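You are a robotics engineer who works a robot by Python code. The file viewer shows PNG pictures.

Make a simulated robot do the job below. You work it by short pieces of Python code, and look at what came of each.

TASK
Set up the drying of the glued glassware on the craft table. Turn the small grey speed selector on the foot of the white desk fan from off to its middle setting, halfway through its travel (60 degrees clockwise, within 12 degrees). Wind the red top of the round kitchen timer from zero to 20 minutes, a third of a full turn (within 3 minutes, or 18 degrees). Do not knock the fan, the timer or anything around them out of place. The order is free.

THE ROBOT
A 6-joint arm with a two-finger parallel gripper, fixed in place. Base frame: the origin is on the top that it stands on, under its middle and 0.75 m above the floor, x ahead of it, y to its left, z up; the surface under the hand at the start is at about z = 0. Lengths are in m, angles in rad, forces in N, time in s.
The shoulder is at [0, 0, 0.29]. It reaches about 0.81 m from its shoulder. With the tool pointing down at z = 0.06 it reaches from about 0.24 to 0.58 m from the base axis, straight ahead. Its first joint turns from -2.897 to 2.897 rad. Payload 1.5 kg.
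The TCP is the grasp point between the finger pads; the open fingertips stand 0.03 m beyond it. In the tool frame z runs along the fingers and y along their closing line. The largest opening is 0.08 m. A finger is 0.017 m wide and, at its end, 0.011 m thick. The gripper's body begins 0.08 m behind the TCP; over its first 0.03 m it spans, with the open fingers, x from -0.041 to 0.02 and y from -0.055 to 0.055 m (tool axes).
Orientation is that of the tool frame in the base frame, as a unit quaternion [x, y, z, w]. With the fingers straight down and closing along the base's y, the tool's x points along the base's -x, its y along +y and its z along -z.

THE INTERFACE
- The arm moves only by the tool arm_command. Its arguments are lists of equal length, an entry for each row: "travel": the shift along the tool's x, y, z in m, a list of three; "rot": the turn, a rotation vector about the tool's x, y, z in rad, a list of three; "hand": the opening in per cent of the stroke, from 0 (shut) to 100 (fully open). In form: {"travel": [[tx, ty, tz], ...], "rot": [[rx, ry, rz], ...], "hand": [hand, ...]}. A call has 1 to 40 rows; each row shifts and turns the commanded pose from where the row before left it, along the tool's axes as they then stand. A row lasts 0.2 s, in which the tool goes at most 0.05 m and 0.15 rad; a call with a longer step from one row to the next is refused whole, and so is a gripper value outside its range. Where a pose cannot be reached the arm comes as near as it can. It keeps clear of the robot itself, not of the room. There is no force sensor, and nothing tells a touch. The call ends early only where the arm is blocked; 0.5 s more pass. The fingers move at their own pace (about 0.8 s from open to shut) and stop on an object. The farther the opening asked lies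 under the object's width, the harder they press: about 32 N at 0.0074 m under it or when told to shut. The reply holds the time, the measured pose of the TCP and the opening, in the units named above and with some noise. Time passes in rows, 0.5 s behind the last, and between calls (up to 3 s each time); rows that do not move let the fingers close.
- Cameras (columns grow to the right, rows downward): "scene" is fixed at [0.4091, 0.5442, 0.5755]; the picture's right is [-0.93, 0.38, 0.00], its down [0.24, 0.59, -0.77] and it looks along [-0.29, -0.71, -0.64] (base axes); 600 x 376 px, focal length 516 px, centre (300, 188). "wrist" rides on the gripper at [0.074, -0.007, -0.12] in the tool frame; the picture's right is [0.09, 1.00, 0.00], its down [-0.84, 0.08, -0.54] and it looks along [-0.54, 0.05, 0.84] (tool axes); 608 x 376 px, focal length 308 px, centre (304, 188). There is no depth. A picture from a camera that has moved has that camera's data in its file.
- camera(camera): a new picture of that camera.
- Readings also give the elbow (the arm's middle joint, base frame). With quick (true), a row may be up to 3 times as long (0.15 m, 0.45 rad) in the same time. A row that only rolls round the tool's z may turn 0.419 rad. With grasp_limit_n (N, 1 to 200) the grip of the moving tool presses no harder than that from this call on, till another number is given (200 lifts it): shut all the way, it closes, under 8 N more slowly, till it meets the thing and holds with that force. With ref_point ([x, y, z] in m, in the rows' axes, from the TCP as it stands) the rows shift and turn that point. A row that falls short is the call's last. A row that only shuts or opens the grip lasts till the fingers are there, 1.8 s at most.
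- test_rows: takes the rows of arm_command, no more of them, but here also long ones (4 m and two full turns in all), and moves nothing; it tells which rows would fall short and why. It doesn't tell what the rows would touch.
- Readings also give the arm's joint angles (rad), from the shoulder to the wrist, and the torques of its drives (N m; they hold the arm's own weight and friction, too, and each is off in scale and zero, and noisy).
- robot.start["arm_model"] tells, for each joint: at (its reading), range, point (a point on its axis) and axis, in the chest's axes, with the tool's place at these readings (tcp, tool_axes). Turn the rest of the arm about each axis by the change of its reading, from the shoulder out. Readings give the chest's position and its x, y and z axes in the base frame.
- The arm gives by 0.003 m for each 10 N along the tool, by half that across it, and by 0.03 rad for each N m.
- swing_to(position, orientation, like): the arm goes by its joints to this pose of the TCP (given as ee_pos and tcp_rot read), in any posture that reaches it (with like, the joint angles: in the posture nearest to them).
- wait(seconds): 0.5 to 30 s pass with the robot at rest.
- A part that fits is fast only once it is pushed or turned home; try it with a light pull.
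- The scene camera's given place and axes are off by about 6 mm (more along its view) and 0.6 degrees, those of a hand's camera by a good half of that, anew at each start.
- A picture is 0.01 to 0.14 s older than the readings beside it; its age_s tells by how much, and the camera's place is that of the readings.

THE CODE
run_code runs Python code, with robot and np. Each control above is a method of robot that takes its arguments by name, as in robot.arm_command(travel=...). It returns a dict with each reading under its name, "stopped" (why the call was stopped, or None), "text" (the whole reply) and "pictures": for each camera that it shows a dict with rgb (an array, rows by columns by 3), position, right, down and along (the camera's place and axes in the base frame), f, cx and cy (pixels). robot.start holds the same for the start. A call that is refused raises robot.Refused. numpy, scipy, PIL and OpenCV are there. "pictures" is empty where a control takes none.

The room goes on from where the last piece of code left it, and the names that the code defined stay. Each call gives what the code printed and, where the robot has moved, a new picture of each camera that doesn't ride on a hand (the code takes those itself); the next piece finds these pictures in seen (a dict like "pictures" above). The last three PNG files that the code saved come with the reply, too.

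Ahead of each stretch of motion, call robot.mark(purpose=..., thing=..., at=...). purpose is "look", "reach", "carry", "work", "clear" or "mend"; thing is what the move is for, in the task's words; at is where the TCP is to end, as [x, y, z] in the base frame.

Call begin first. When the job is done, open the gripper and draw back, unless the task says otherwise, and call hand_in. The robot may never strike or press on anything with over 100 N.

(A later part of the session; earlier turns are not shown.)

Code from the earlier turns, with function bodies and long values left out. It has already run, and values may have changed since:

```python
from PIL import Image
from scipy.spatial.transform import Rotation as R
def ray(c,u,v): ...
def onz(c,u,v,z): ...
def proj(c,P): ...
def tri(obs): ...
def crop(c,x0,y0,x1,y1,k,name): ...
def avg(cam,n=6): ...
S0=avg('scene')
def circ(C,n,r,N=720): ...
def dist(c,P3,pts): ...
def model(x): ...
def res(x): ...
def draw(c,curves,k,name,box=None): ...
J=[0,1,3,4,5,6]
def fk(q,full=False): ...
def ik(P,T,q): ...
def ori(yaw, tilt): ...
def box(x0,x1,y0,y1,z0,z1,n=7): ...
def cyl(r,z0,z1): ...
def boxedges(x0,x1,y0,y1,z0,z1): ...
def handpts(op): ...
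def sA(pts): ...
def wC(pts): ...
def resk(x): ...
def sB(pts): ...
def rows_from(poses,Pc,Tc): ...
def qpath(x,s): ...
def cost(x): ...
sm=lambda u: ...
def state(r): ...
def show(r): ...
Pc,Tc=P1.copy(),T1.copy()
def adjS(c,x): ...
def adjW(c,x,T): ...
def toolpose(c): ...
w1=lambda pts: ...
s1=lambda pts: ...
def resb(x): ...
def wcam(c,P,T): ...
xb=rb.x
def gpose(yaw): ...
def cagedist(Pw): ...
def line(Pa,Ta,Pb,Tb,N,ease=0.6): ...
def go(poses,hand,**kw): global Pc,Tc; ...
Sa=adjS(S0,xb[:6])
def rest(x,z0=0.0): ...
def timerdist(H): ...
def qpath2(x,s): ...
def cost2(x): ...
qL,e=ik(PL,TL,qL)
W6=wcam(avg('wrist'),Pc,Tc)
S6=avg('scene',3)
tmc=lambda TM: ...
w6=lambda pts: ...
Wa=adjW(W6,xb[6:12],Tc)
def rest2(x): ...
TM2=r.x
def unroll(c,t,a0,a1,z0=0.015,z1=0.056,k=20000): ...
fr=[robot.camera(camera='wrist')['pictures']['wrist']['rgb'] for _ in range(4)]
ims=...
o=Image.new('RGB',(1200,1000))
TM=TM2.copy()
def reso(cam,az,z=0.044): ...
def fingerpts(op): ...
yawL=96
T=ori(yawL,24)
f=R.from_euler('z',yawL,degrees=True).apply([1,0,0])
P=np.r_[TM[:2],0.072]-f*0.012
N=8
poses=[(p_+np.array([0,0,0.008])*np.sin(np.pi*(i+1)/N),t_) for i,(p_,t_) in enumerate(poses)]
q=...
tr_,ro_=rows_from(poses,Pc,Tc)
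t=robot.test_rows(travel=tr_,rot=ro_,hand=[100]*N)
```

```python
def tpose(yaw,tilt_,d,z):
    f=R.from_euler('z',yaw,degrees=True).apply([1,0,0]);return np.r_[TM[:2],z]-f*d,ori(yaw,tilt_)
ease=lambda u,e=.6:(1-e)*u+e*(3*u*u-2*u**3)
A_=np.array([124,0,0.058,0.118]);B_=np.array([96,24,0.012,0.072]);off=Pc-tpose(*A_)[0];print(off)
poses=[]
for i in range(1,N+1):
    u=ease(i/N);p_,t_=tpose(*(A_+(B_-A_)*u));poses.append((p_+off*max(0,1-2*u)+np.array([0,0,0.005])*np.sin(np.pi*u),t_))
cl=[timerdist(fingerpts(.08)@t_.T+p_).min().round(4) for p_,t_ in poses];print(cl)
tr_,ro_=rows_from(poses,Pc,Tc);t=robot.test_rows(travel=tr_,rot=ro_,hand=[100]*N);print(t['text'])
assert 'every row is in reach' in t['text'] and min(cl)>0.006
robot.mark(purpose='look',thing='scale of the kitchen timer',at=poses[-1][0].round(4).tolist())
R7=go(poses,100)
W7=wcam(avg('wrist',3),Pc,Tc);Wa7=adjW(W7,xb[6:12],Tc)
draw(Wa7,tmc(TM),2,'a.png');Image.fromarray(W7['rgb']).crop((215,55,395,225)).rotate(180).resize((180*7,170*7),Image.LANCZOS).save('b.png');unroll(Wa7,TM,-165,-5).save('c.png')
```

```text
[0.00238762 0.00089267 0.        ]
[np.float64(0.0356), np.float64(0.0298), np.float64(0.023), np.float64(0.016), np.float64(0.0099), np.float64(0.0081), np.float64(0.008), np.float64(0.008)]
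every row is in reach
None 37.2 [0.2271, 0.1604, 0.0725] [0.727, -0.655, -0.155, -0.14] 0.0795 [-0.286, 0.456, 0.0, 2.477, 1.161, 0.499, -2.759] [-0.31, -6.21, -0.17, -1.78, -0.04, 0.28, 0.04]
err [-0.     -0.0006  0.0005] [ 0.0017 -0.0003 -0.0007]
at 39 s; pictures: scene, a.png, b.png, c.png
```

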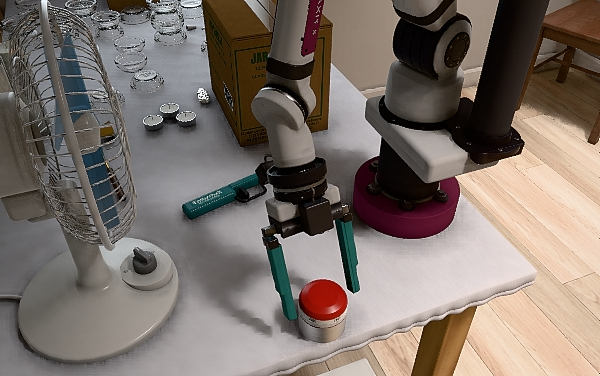

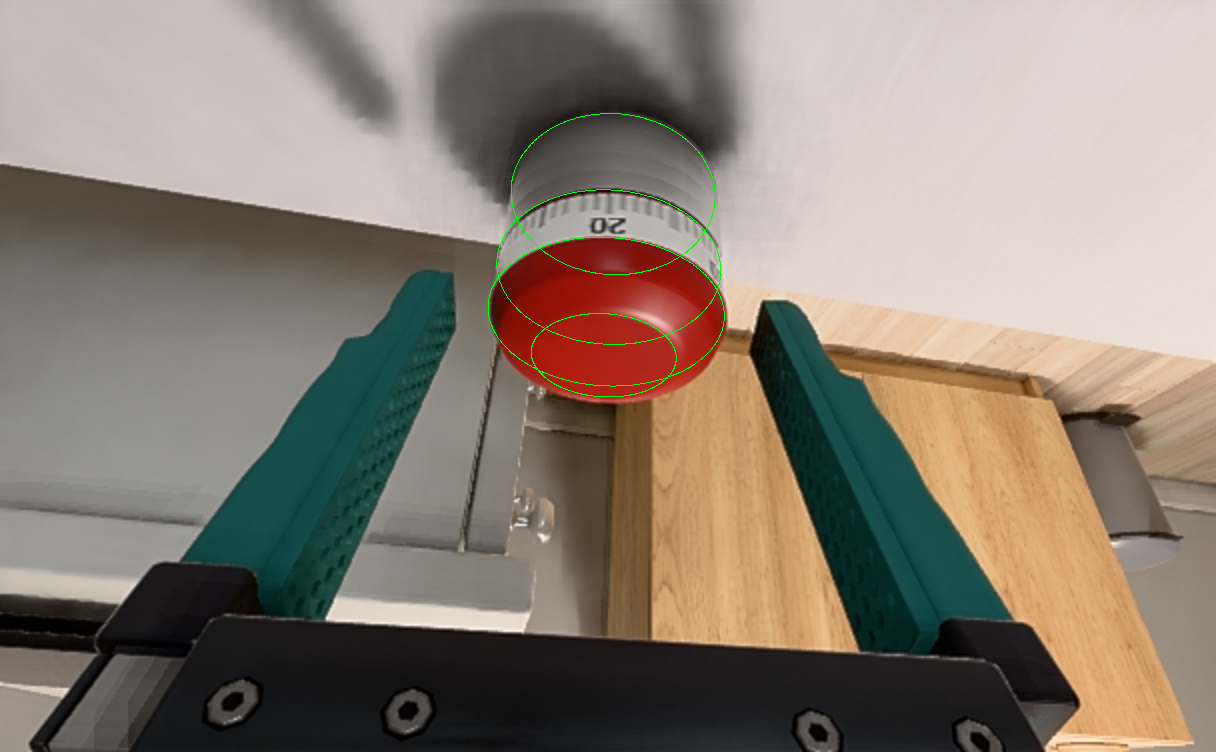

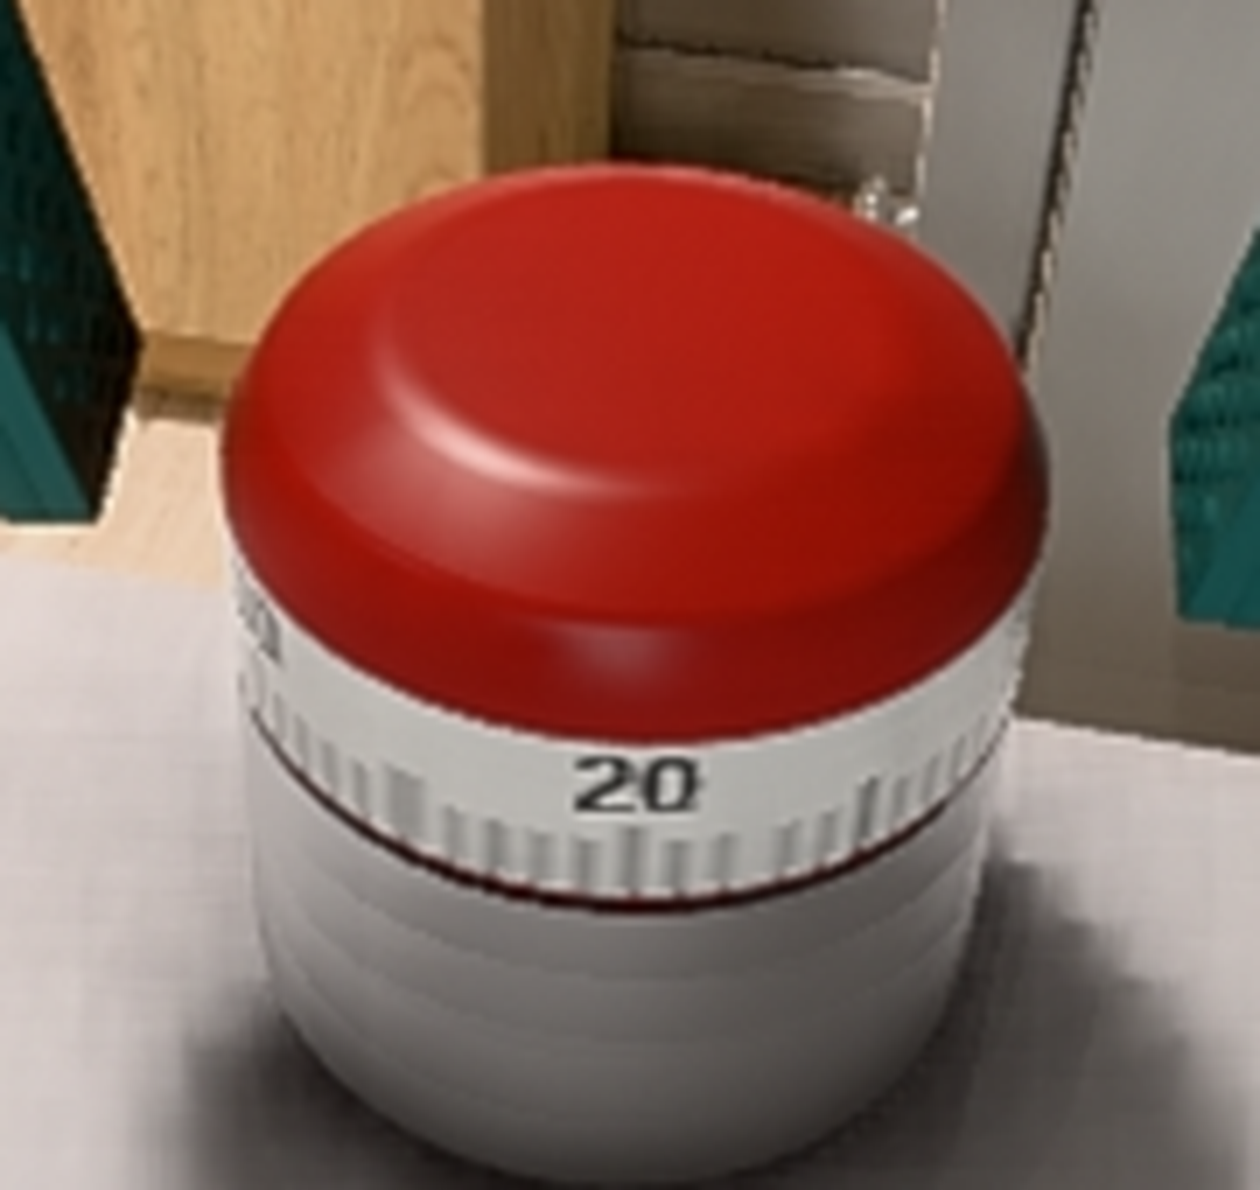

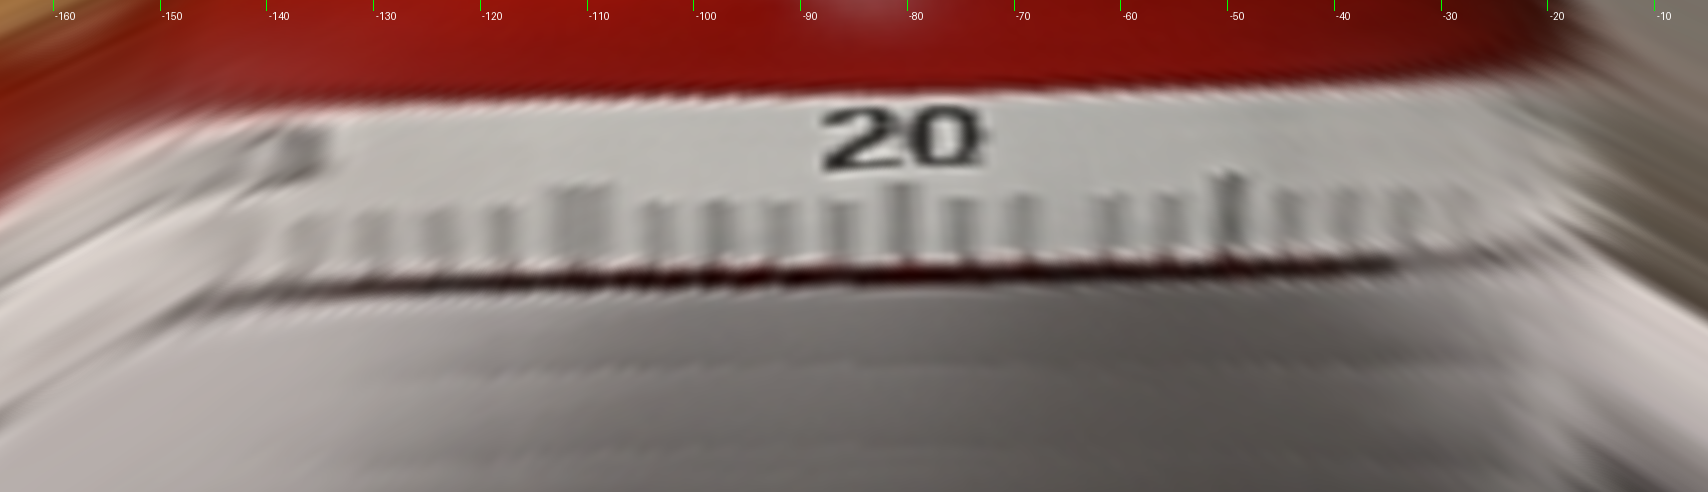

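```python
print('plate corner',[onz(Sa,1280/3,500/3,z).round(3) for z in (0.12,0.15,0.18)])
A_=np.array([96,24,0.012,0.072]);B_=np.array([100,0,0.0,0.0675]);N=5
poses=[tpose(*(A_+(B_-A_)*ease(i/N))) for i in range(1,N+1)]
tr_,ro_=rows_from(poses,Pc,Tc);print(np.linalg.norm(ro_,axis=1))
turn=[tpose(100-121.5*ease(i/10),0,0,0.066) for i in range(1,11)]
tr2,ro2=rows_from(turn,*poses[-1])
t=robot.test_rows(travel=tr_+tr2,rot=ro_+ro2,hand=[100]*N+[76]*10);print(t['text'])
assert 'every row is in reach' in t['text']
robot.mark(purpose='reach',thing='red top of the kitchen timer',at=poses[-1][0].round(4).tolist())
R8=go(poses+[poses[-1]],[100,100,100,97,92,0],grasp_limit_n=22)
W8=wcam(avg('wrist',2),Pc,Tc);Wa8=adjW(W8,xb[6:12],Tc);S8=avg('scene',2)
draw(Wa8,tmc(TM),5,'a.png',(195,30,415,230));draw(adjS(S8,xb[:6]),tmc(TM),8,'b.png',(270,240,380,355))
```

```text
plate corner [array([0.016, 0.063, 0.12 ]), array([0.042, 0.095, 0.15 ]), array([0.068, 0.126, 0.18 ])]
[0.06047091 0.0971605  0.10939019 0.0971605  0.06047091]
every row is in reach
None 43.1 [0.2242, 0.1727, 0.0686] [0.766, -0.643, -0.001, -0.001] 0.0609 [-0.654, 0.459, 0.0, 2.335, -0.098, 0.403, -1.197] [-0.12, -6.01, 0.07, -2.5, -0.08, 0.15, -0.06]
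err [-0.0017 -0.0002  0.0011] [ 0.0028  0.0002 -0.0004]
at 45 s; pictures: scene, a.png, b.png
```

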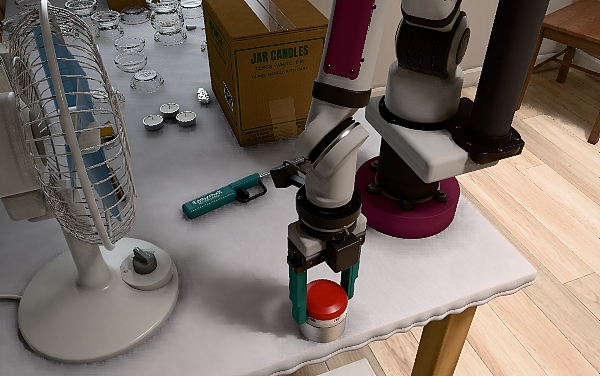

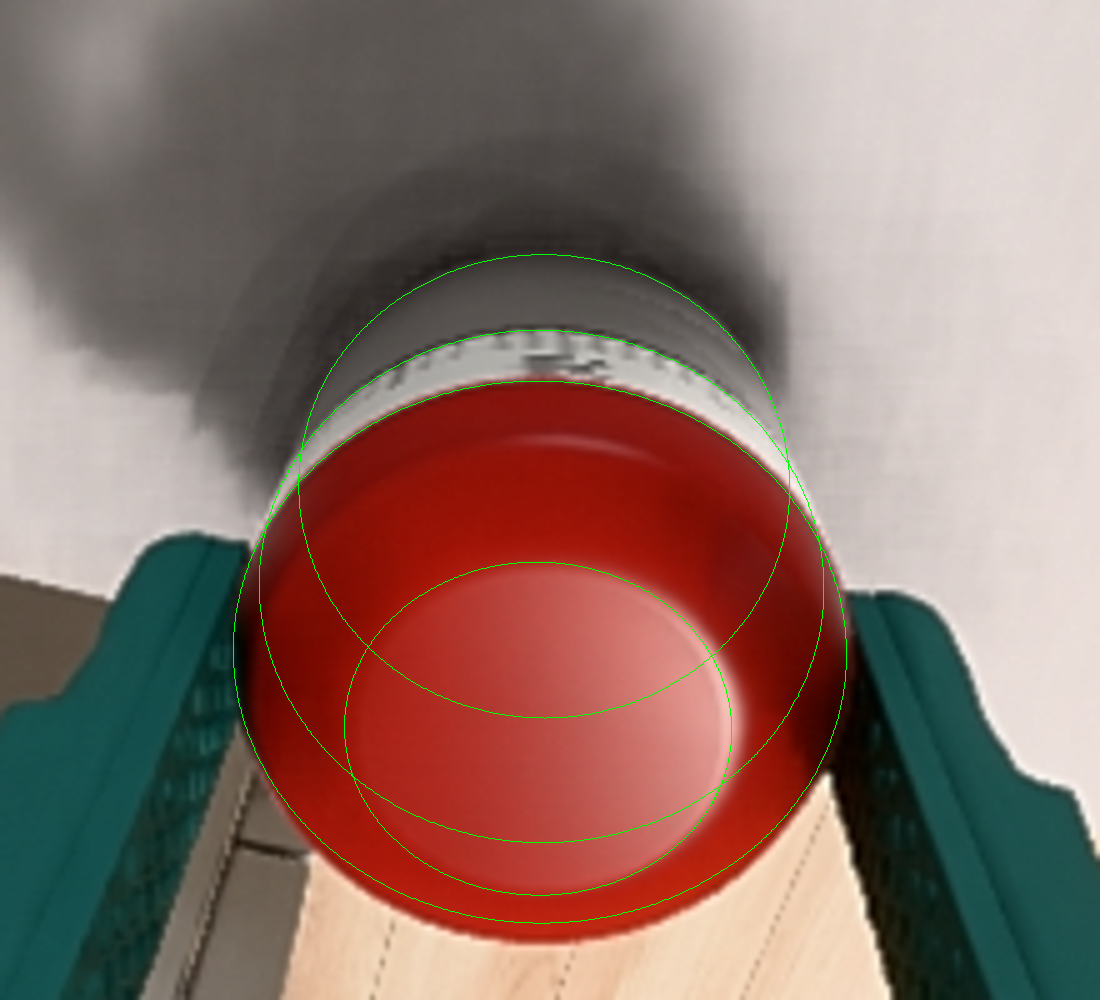

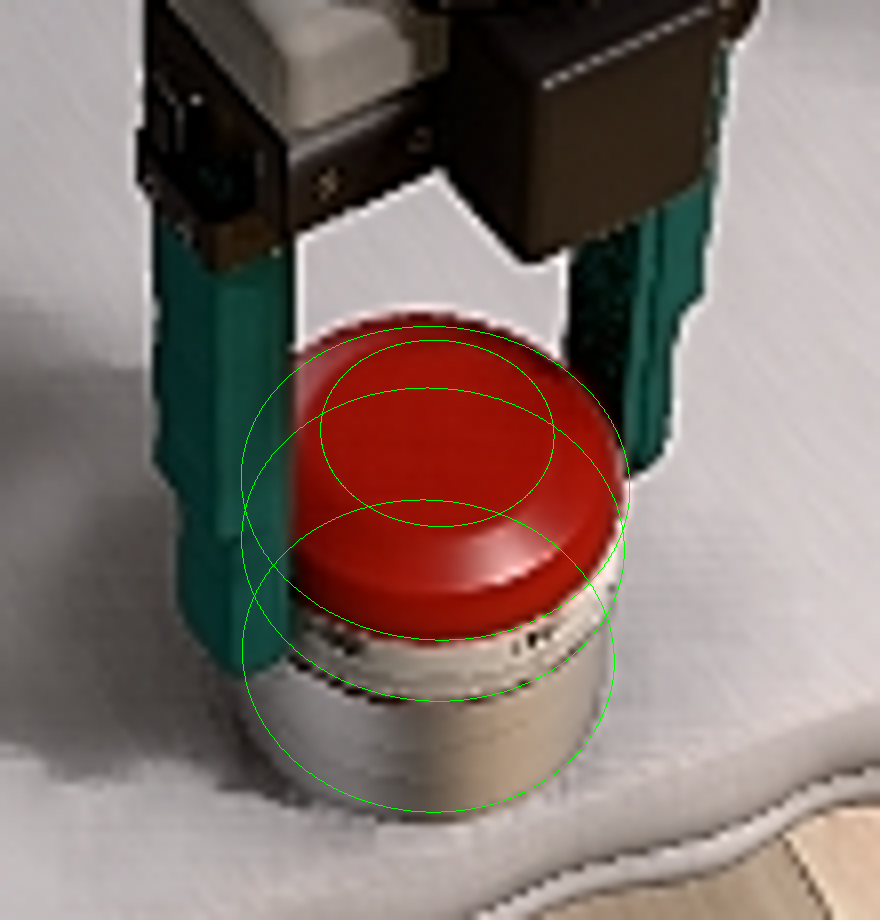

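```python
robot.mark(purpose='work',thing='red top of the kitchen timer',at=turn[-1][0].round(4).tolist())
R9=go(turn,0)
W9=wcam(avg('wrist',2),Pc,Tc);Wa9=adjW(W9,xb[6:12],Tc);S9=avg('scene',2)
Image.fromarray(W9['rgb']).crop((235,60,375,160)).rotate(180).resize((140*9,100*9),Image.LANCZOS).save('a.png');unroll(Wa9,TM,110,210,z0=0.0).save('c.png');draw(adjS(S9,xb[:6]),tmc(TM),8,'b.png',(270,240,380,355))
```

```text
None 48.0 [0.2239, 0.1726, 0.0686] [0.186, 0.983, -0.001, -0.001] 0.0609 [-0.654, 0.457, 0.0, 2.335, -0.098, 0.403, 0.922] [1.05, -4.9, -0.17, -3.1, -0.34, -0.37, 0.05]
err [-0.002  -0.0003  0.0026] [-0.0016  0.0023  0.0012]
at 50 s; pictures: scene, a.png, c.png, b.png
```

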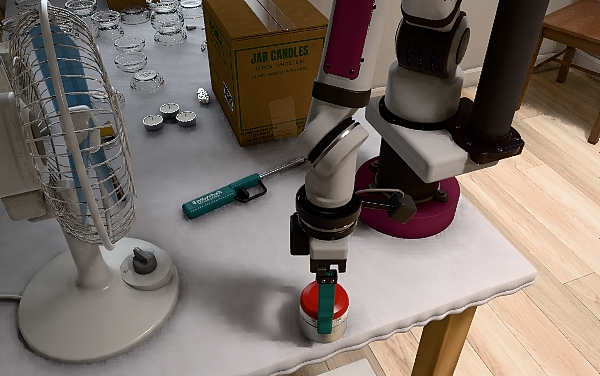

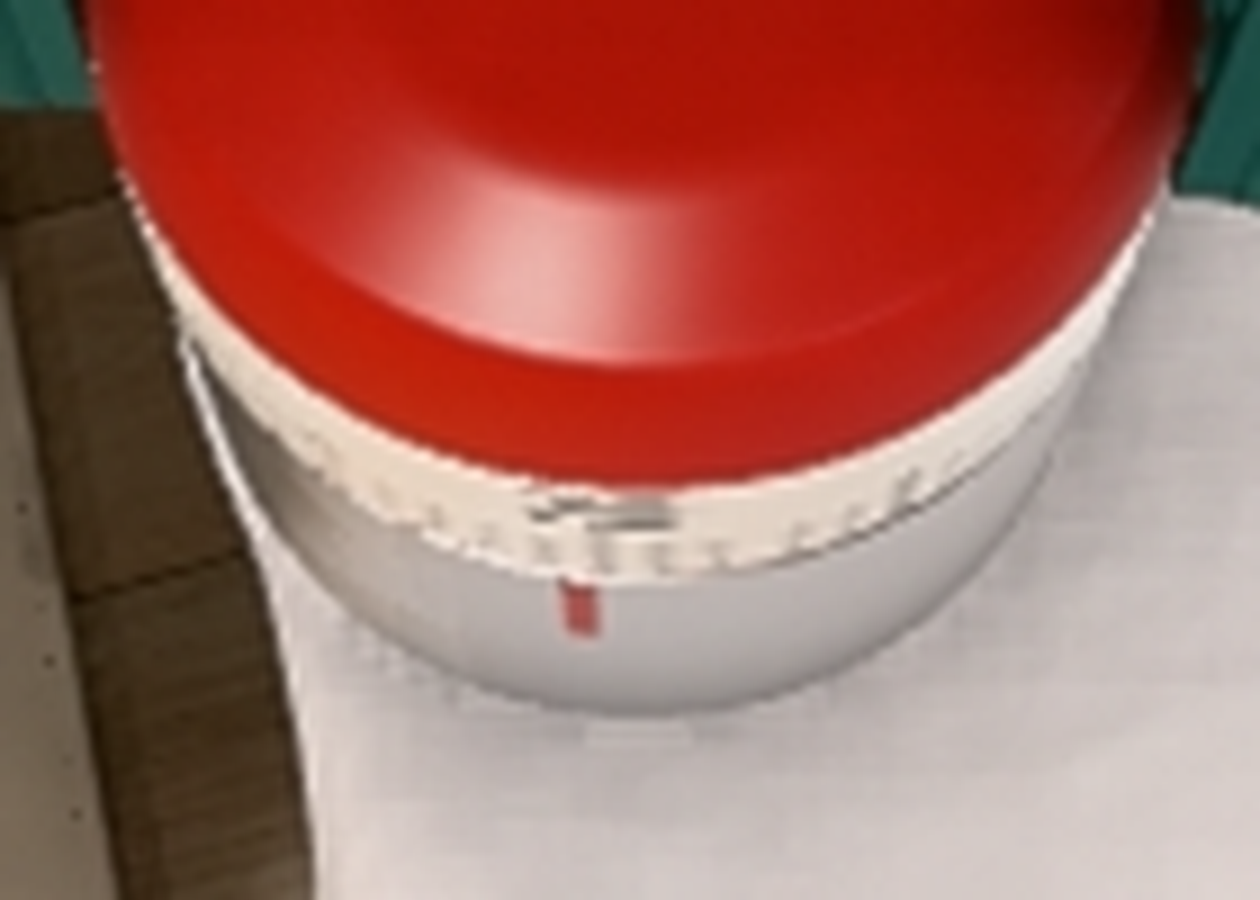

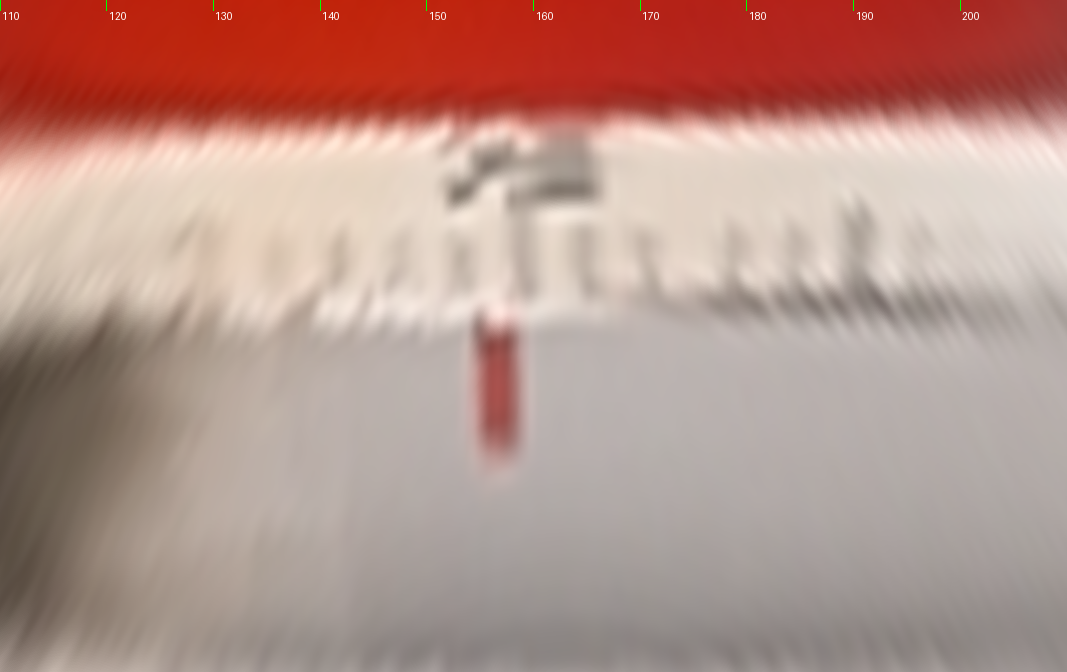

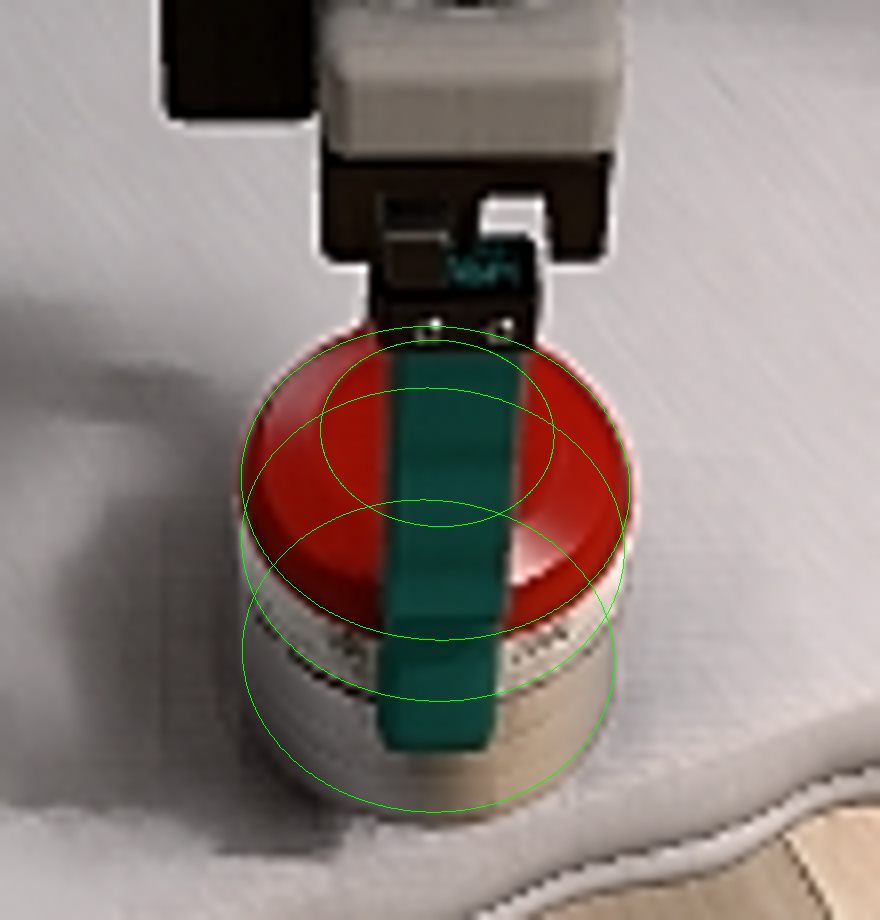

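```python
Pe=Pc+np.array([0.008,-0.004,0.115]);
up=[(Pc+[0,0,0.001],Tc)]+[(Pc+np.array([0.008*u*u,-0.004*u*u,0.001+0.114*u]),Tc) for u in [ease(i/6) for i in range(1,7)]]
robot.mark(purpose='clear',thing='red top of the kitchen timer',at=Pe.round(4).tolist())
R10=go([(Pc,Tc)]+up,100)
W10=wcam(avg('wrist',3),Pc,Tc);Wa10=adjW(W10,xb[6:12],Tc);S10=avg('scene',3)
Image.fromarray(W10['rgb']).crop((255,30,365,140)).rotate(180).resize((110*9,110*9),Image.LANCZOS).save('a.png');unroll(Wa10,TM,110,210,z0=0.0).save('c.png')
o=Image.new('RGB',(1200,1504));o.paste(Image.fromarray(S0['rgb']).resize((1200,752),Image.LANCZOS),(0,0));o.paste(Image.fromarray(S10['rgb']).resize((1200,752),Image.LANCZOS),(0,752));o.save('b.png')
```

```text
None 53.0 [0.2321, 0.1674, 0.1802] [0.187, 0.982, 0.001, -0.001] 0.0799 [-0.625, 0.131, 0.0, 2.231, -0.237, 0.909, 0.759] [-0.16, -5.0, -0.31, -4.12, -0.02, 0.07, 0.02]
err [-0.0018 -0.0015 -0.0008] [ 0.0023  0.0016 -0.0011]
at 56 s; pictures: scene, a.png, c.png, b.png
```

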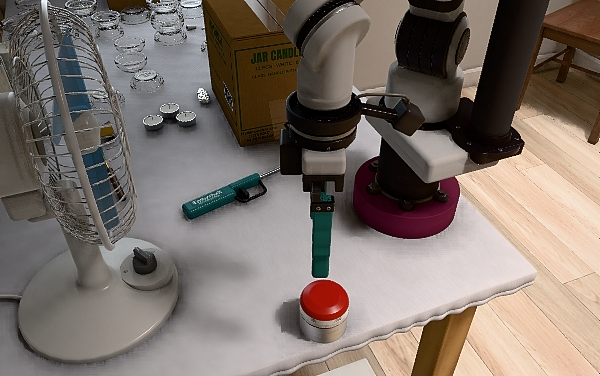

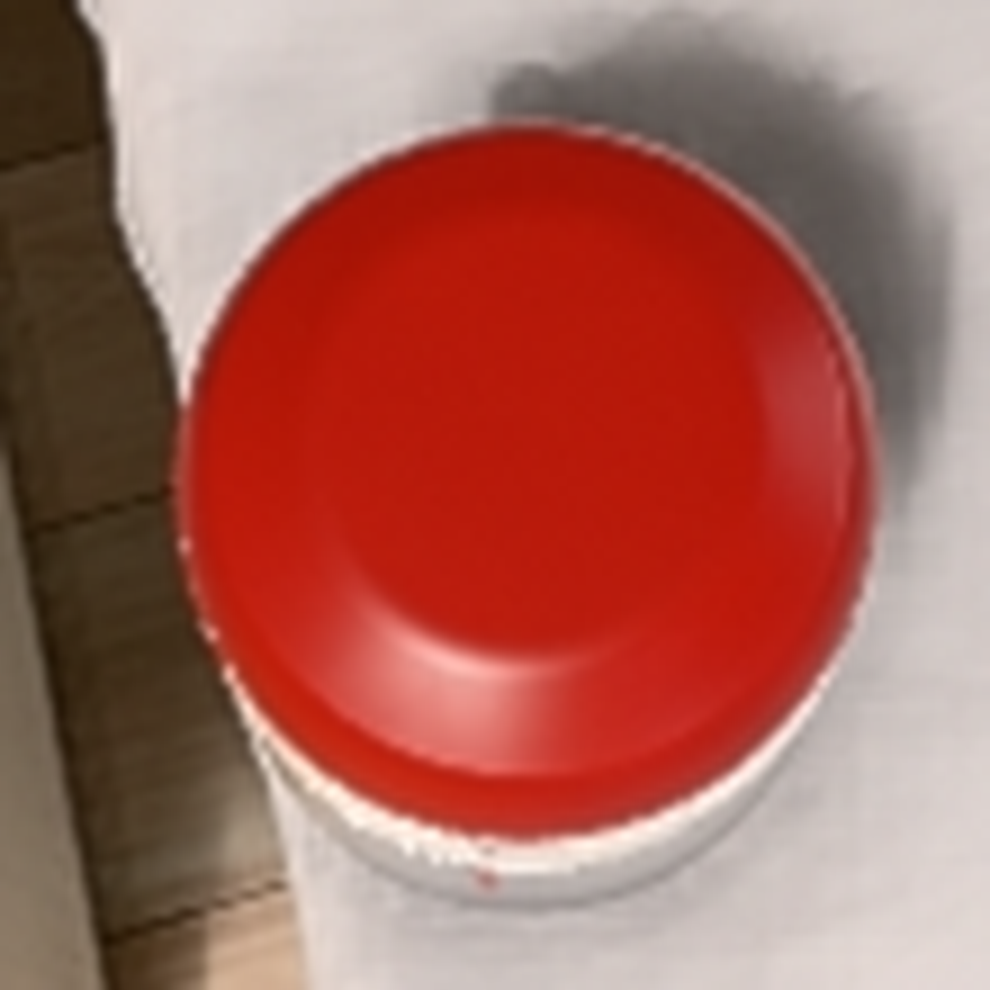

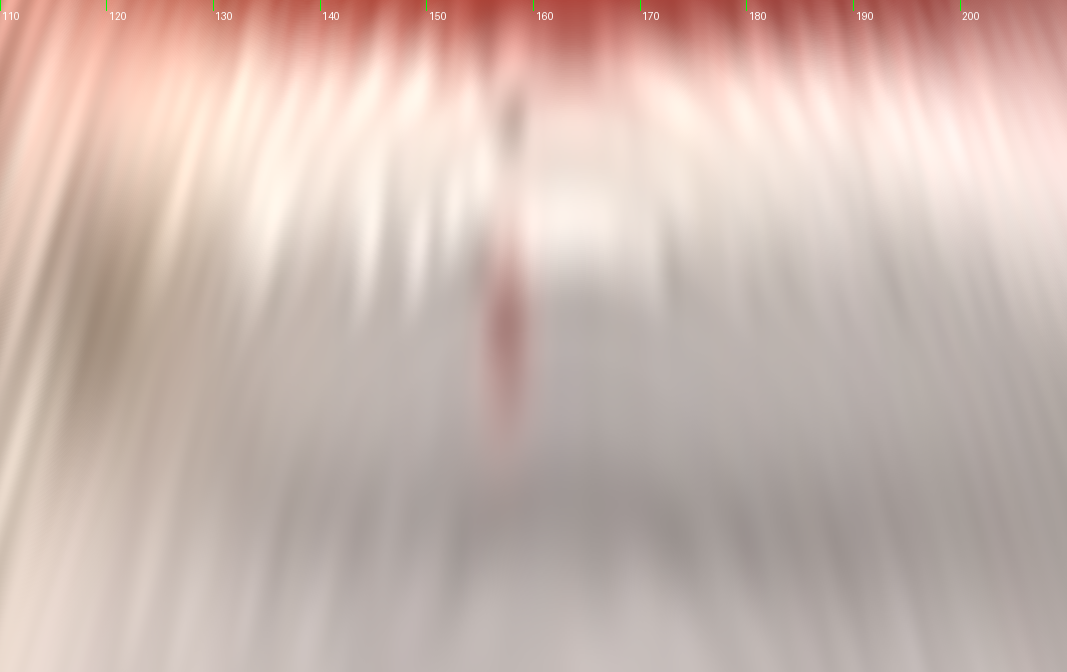

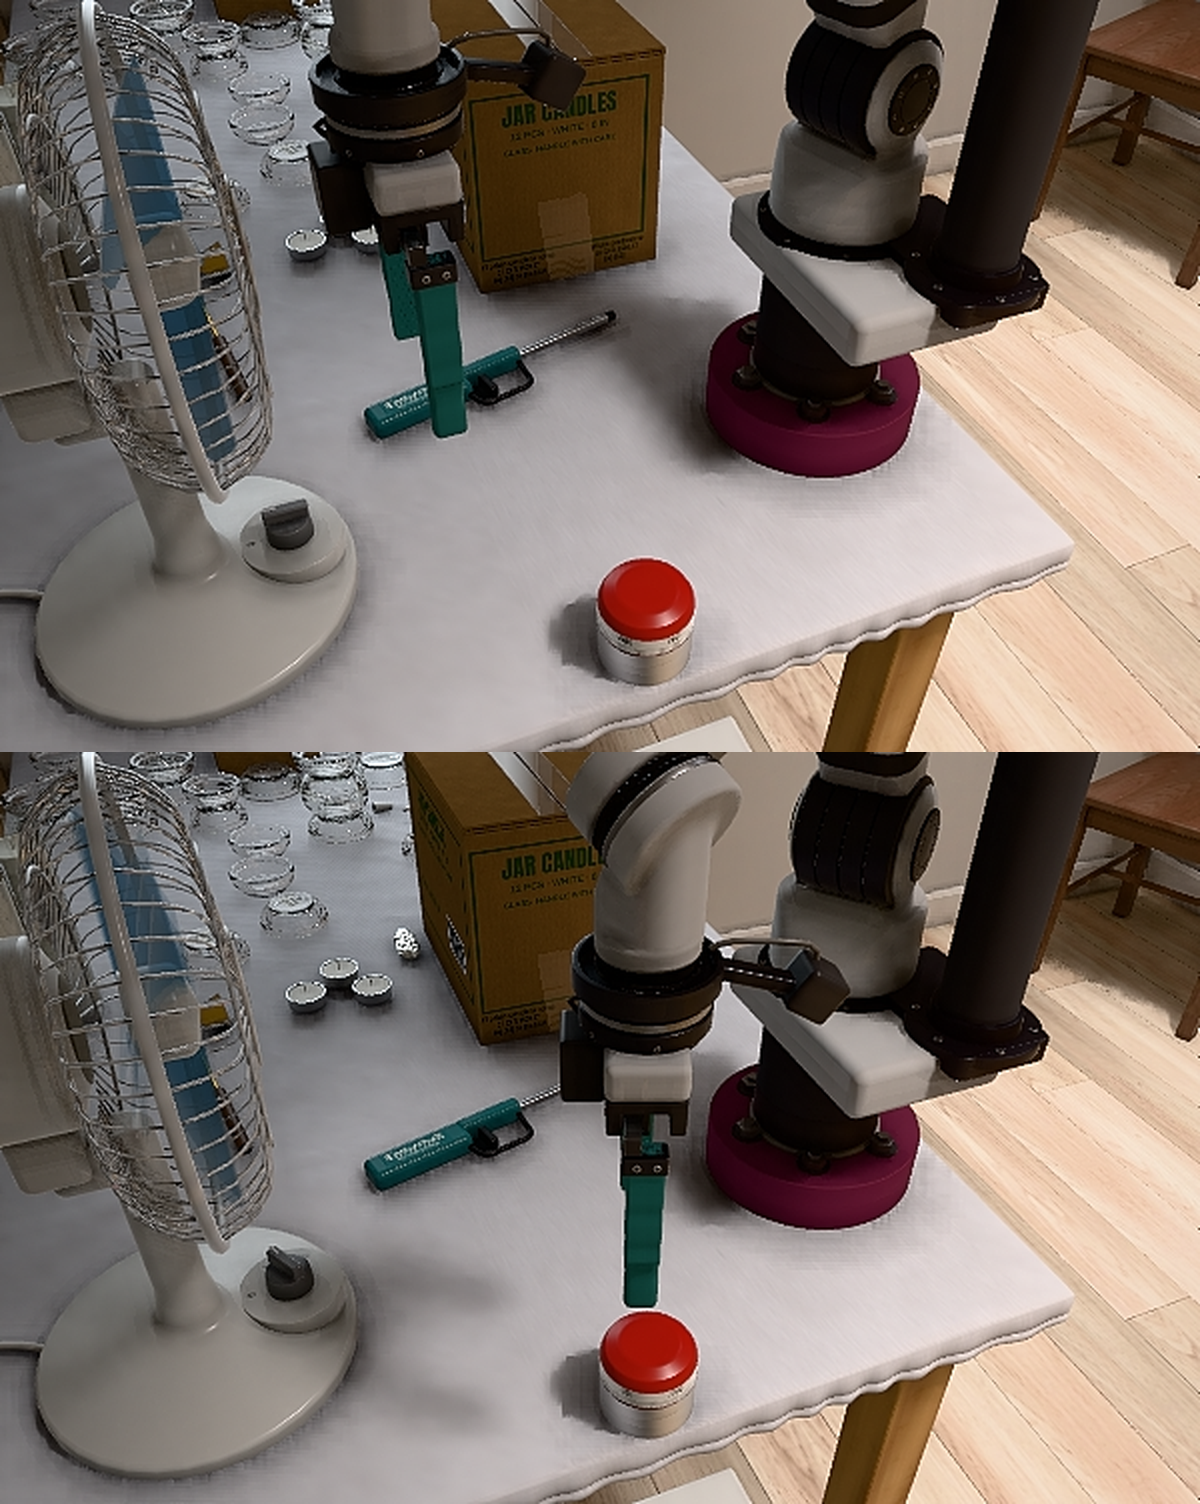

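```python
Sn=avg('scene',3)
o=Image.new('RGB',(1080,1440))
for i,c in enumerate((S0,S9,Sn)): o.paste(Image.fromarray(c['rgb']).crop((296,308,350,332)).resize((1080,480),Image.BICUBIC),(0,480*i))
o.save('a.png');crop(Sn,105,230,185,305,8,'b.png')
```

```text
at 59 s; pictures: a.png, b.png
```

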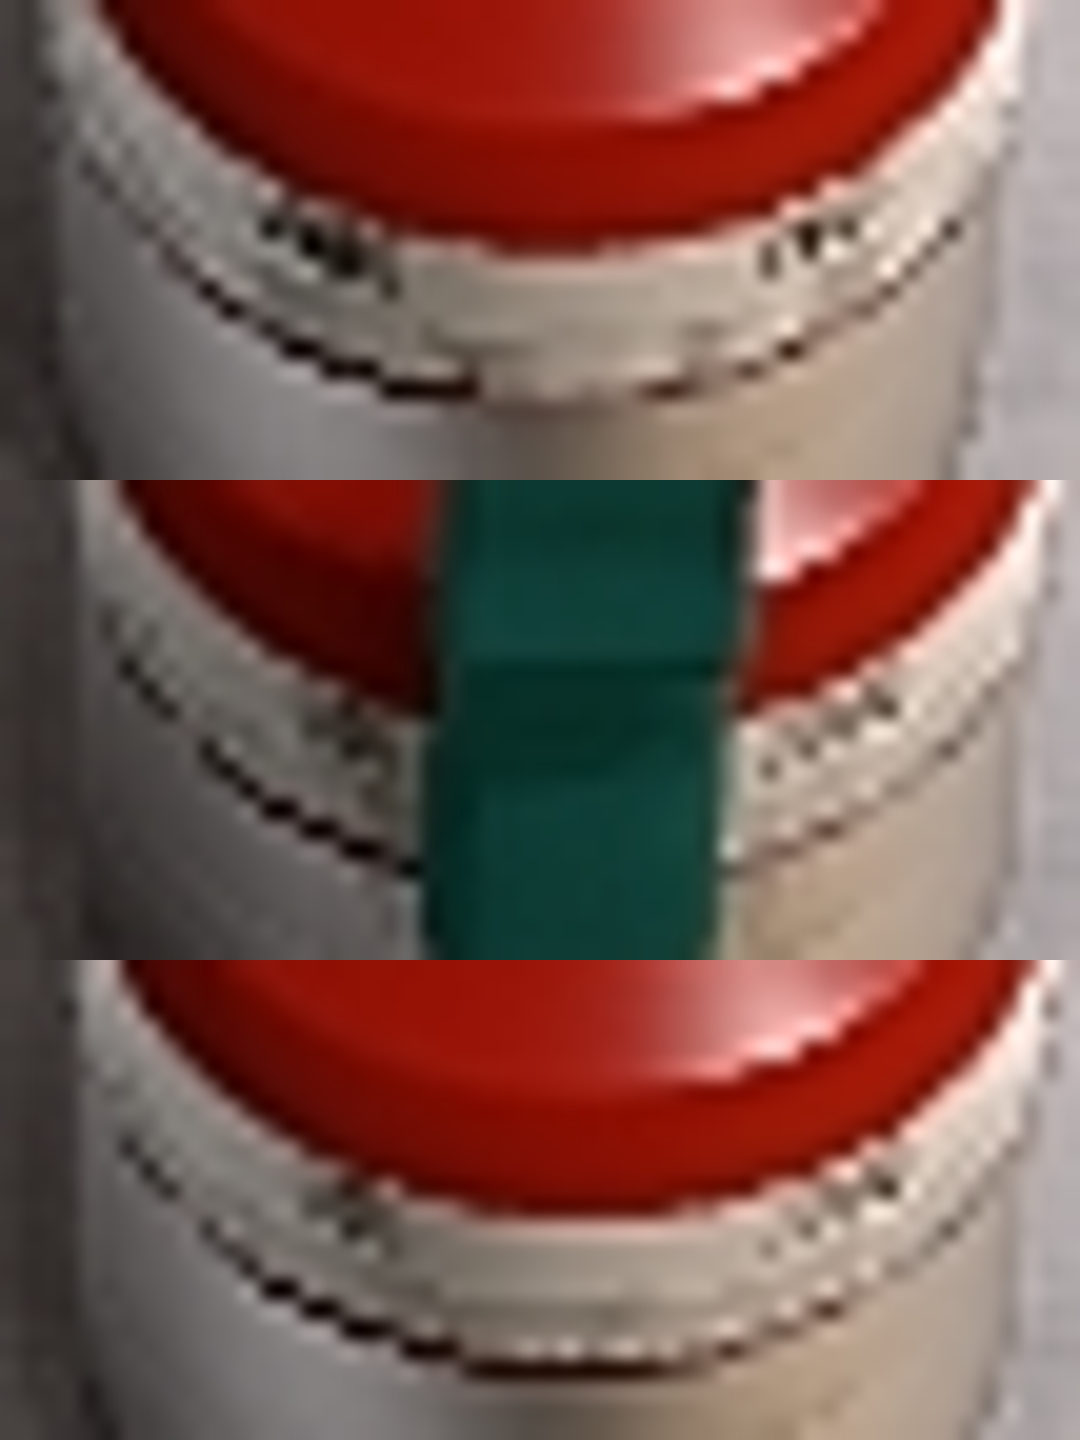

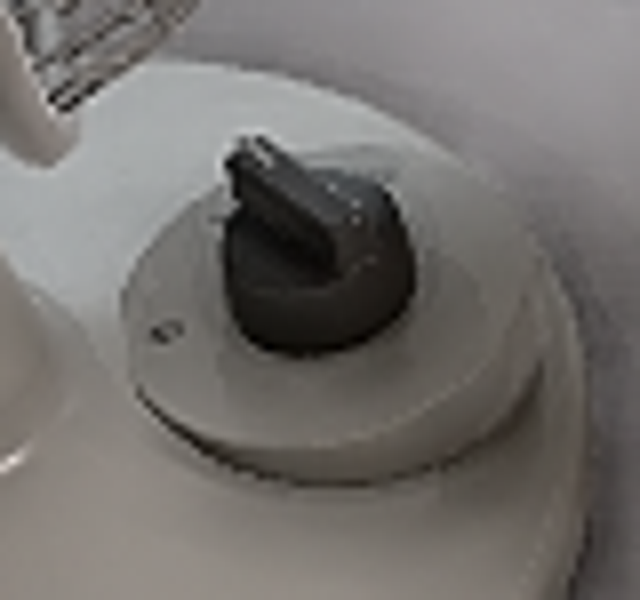

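Request:
hand_in()

```text
Handed in.
```

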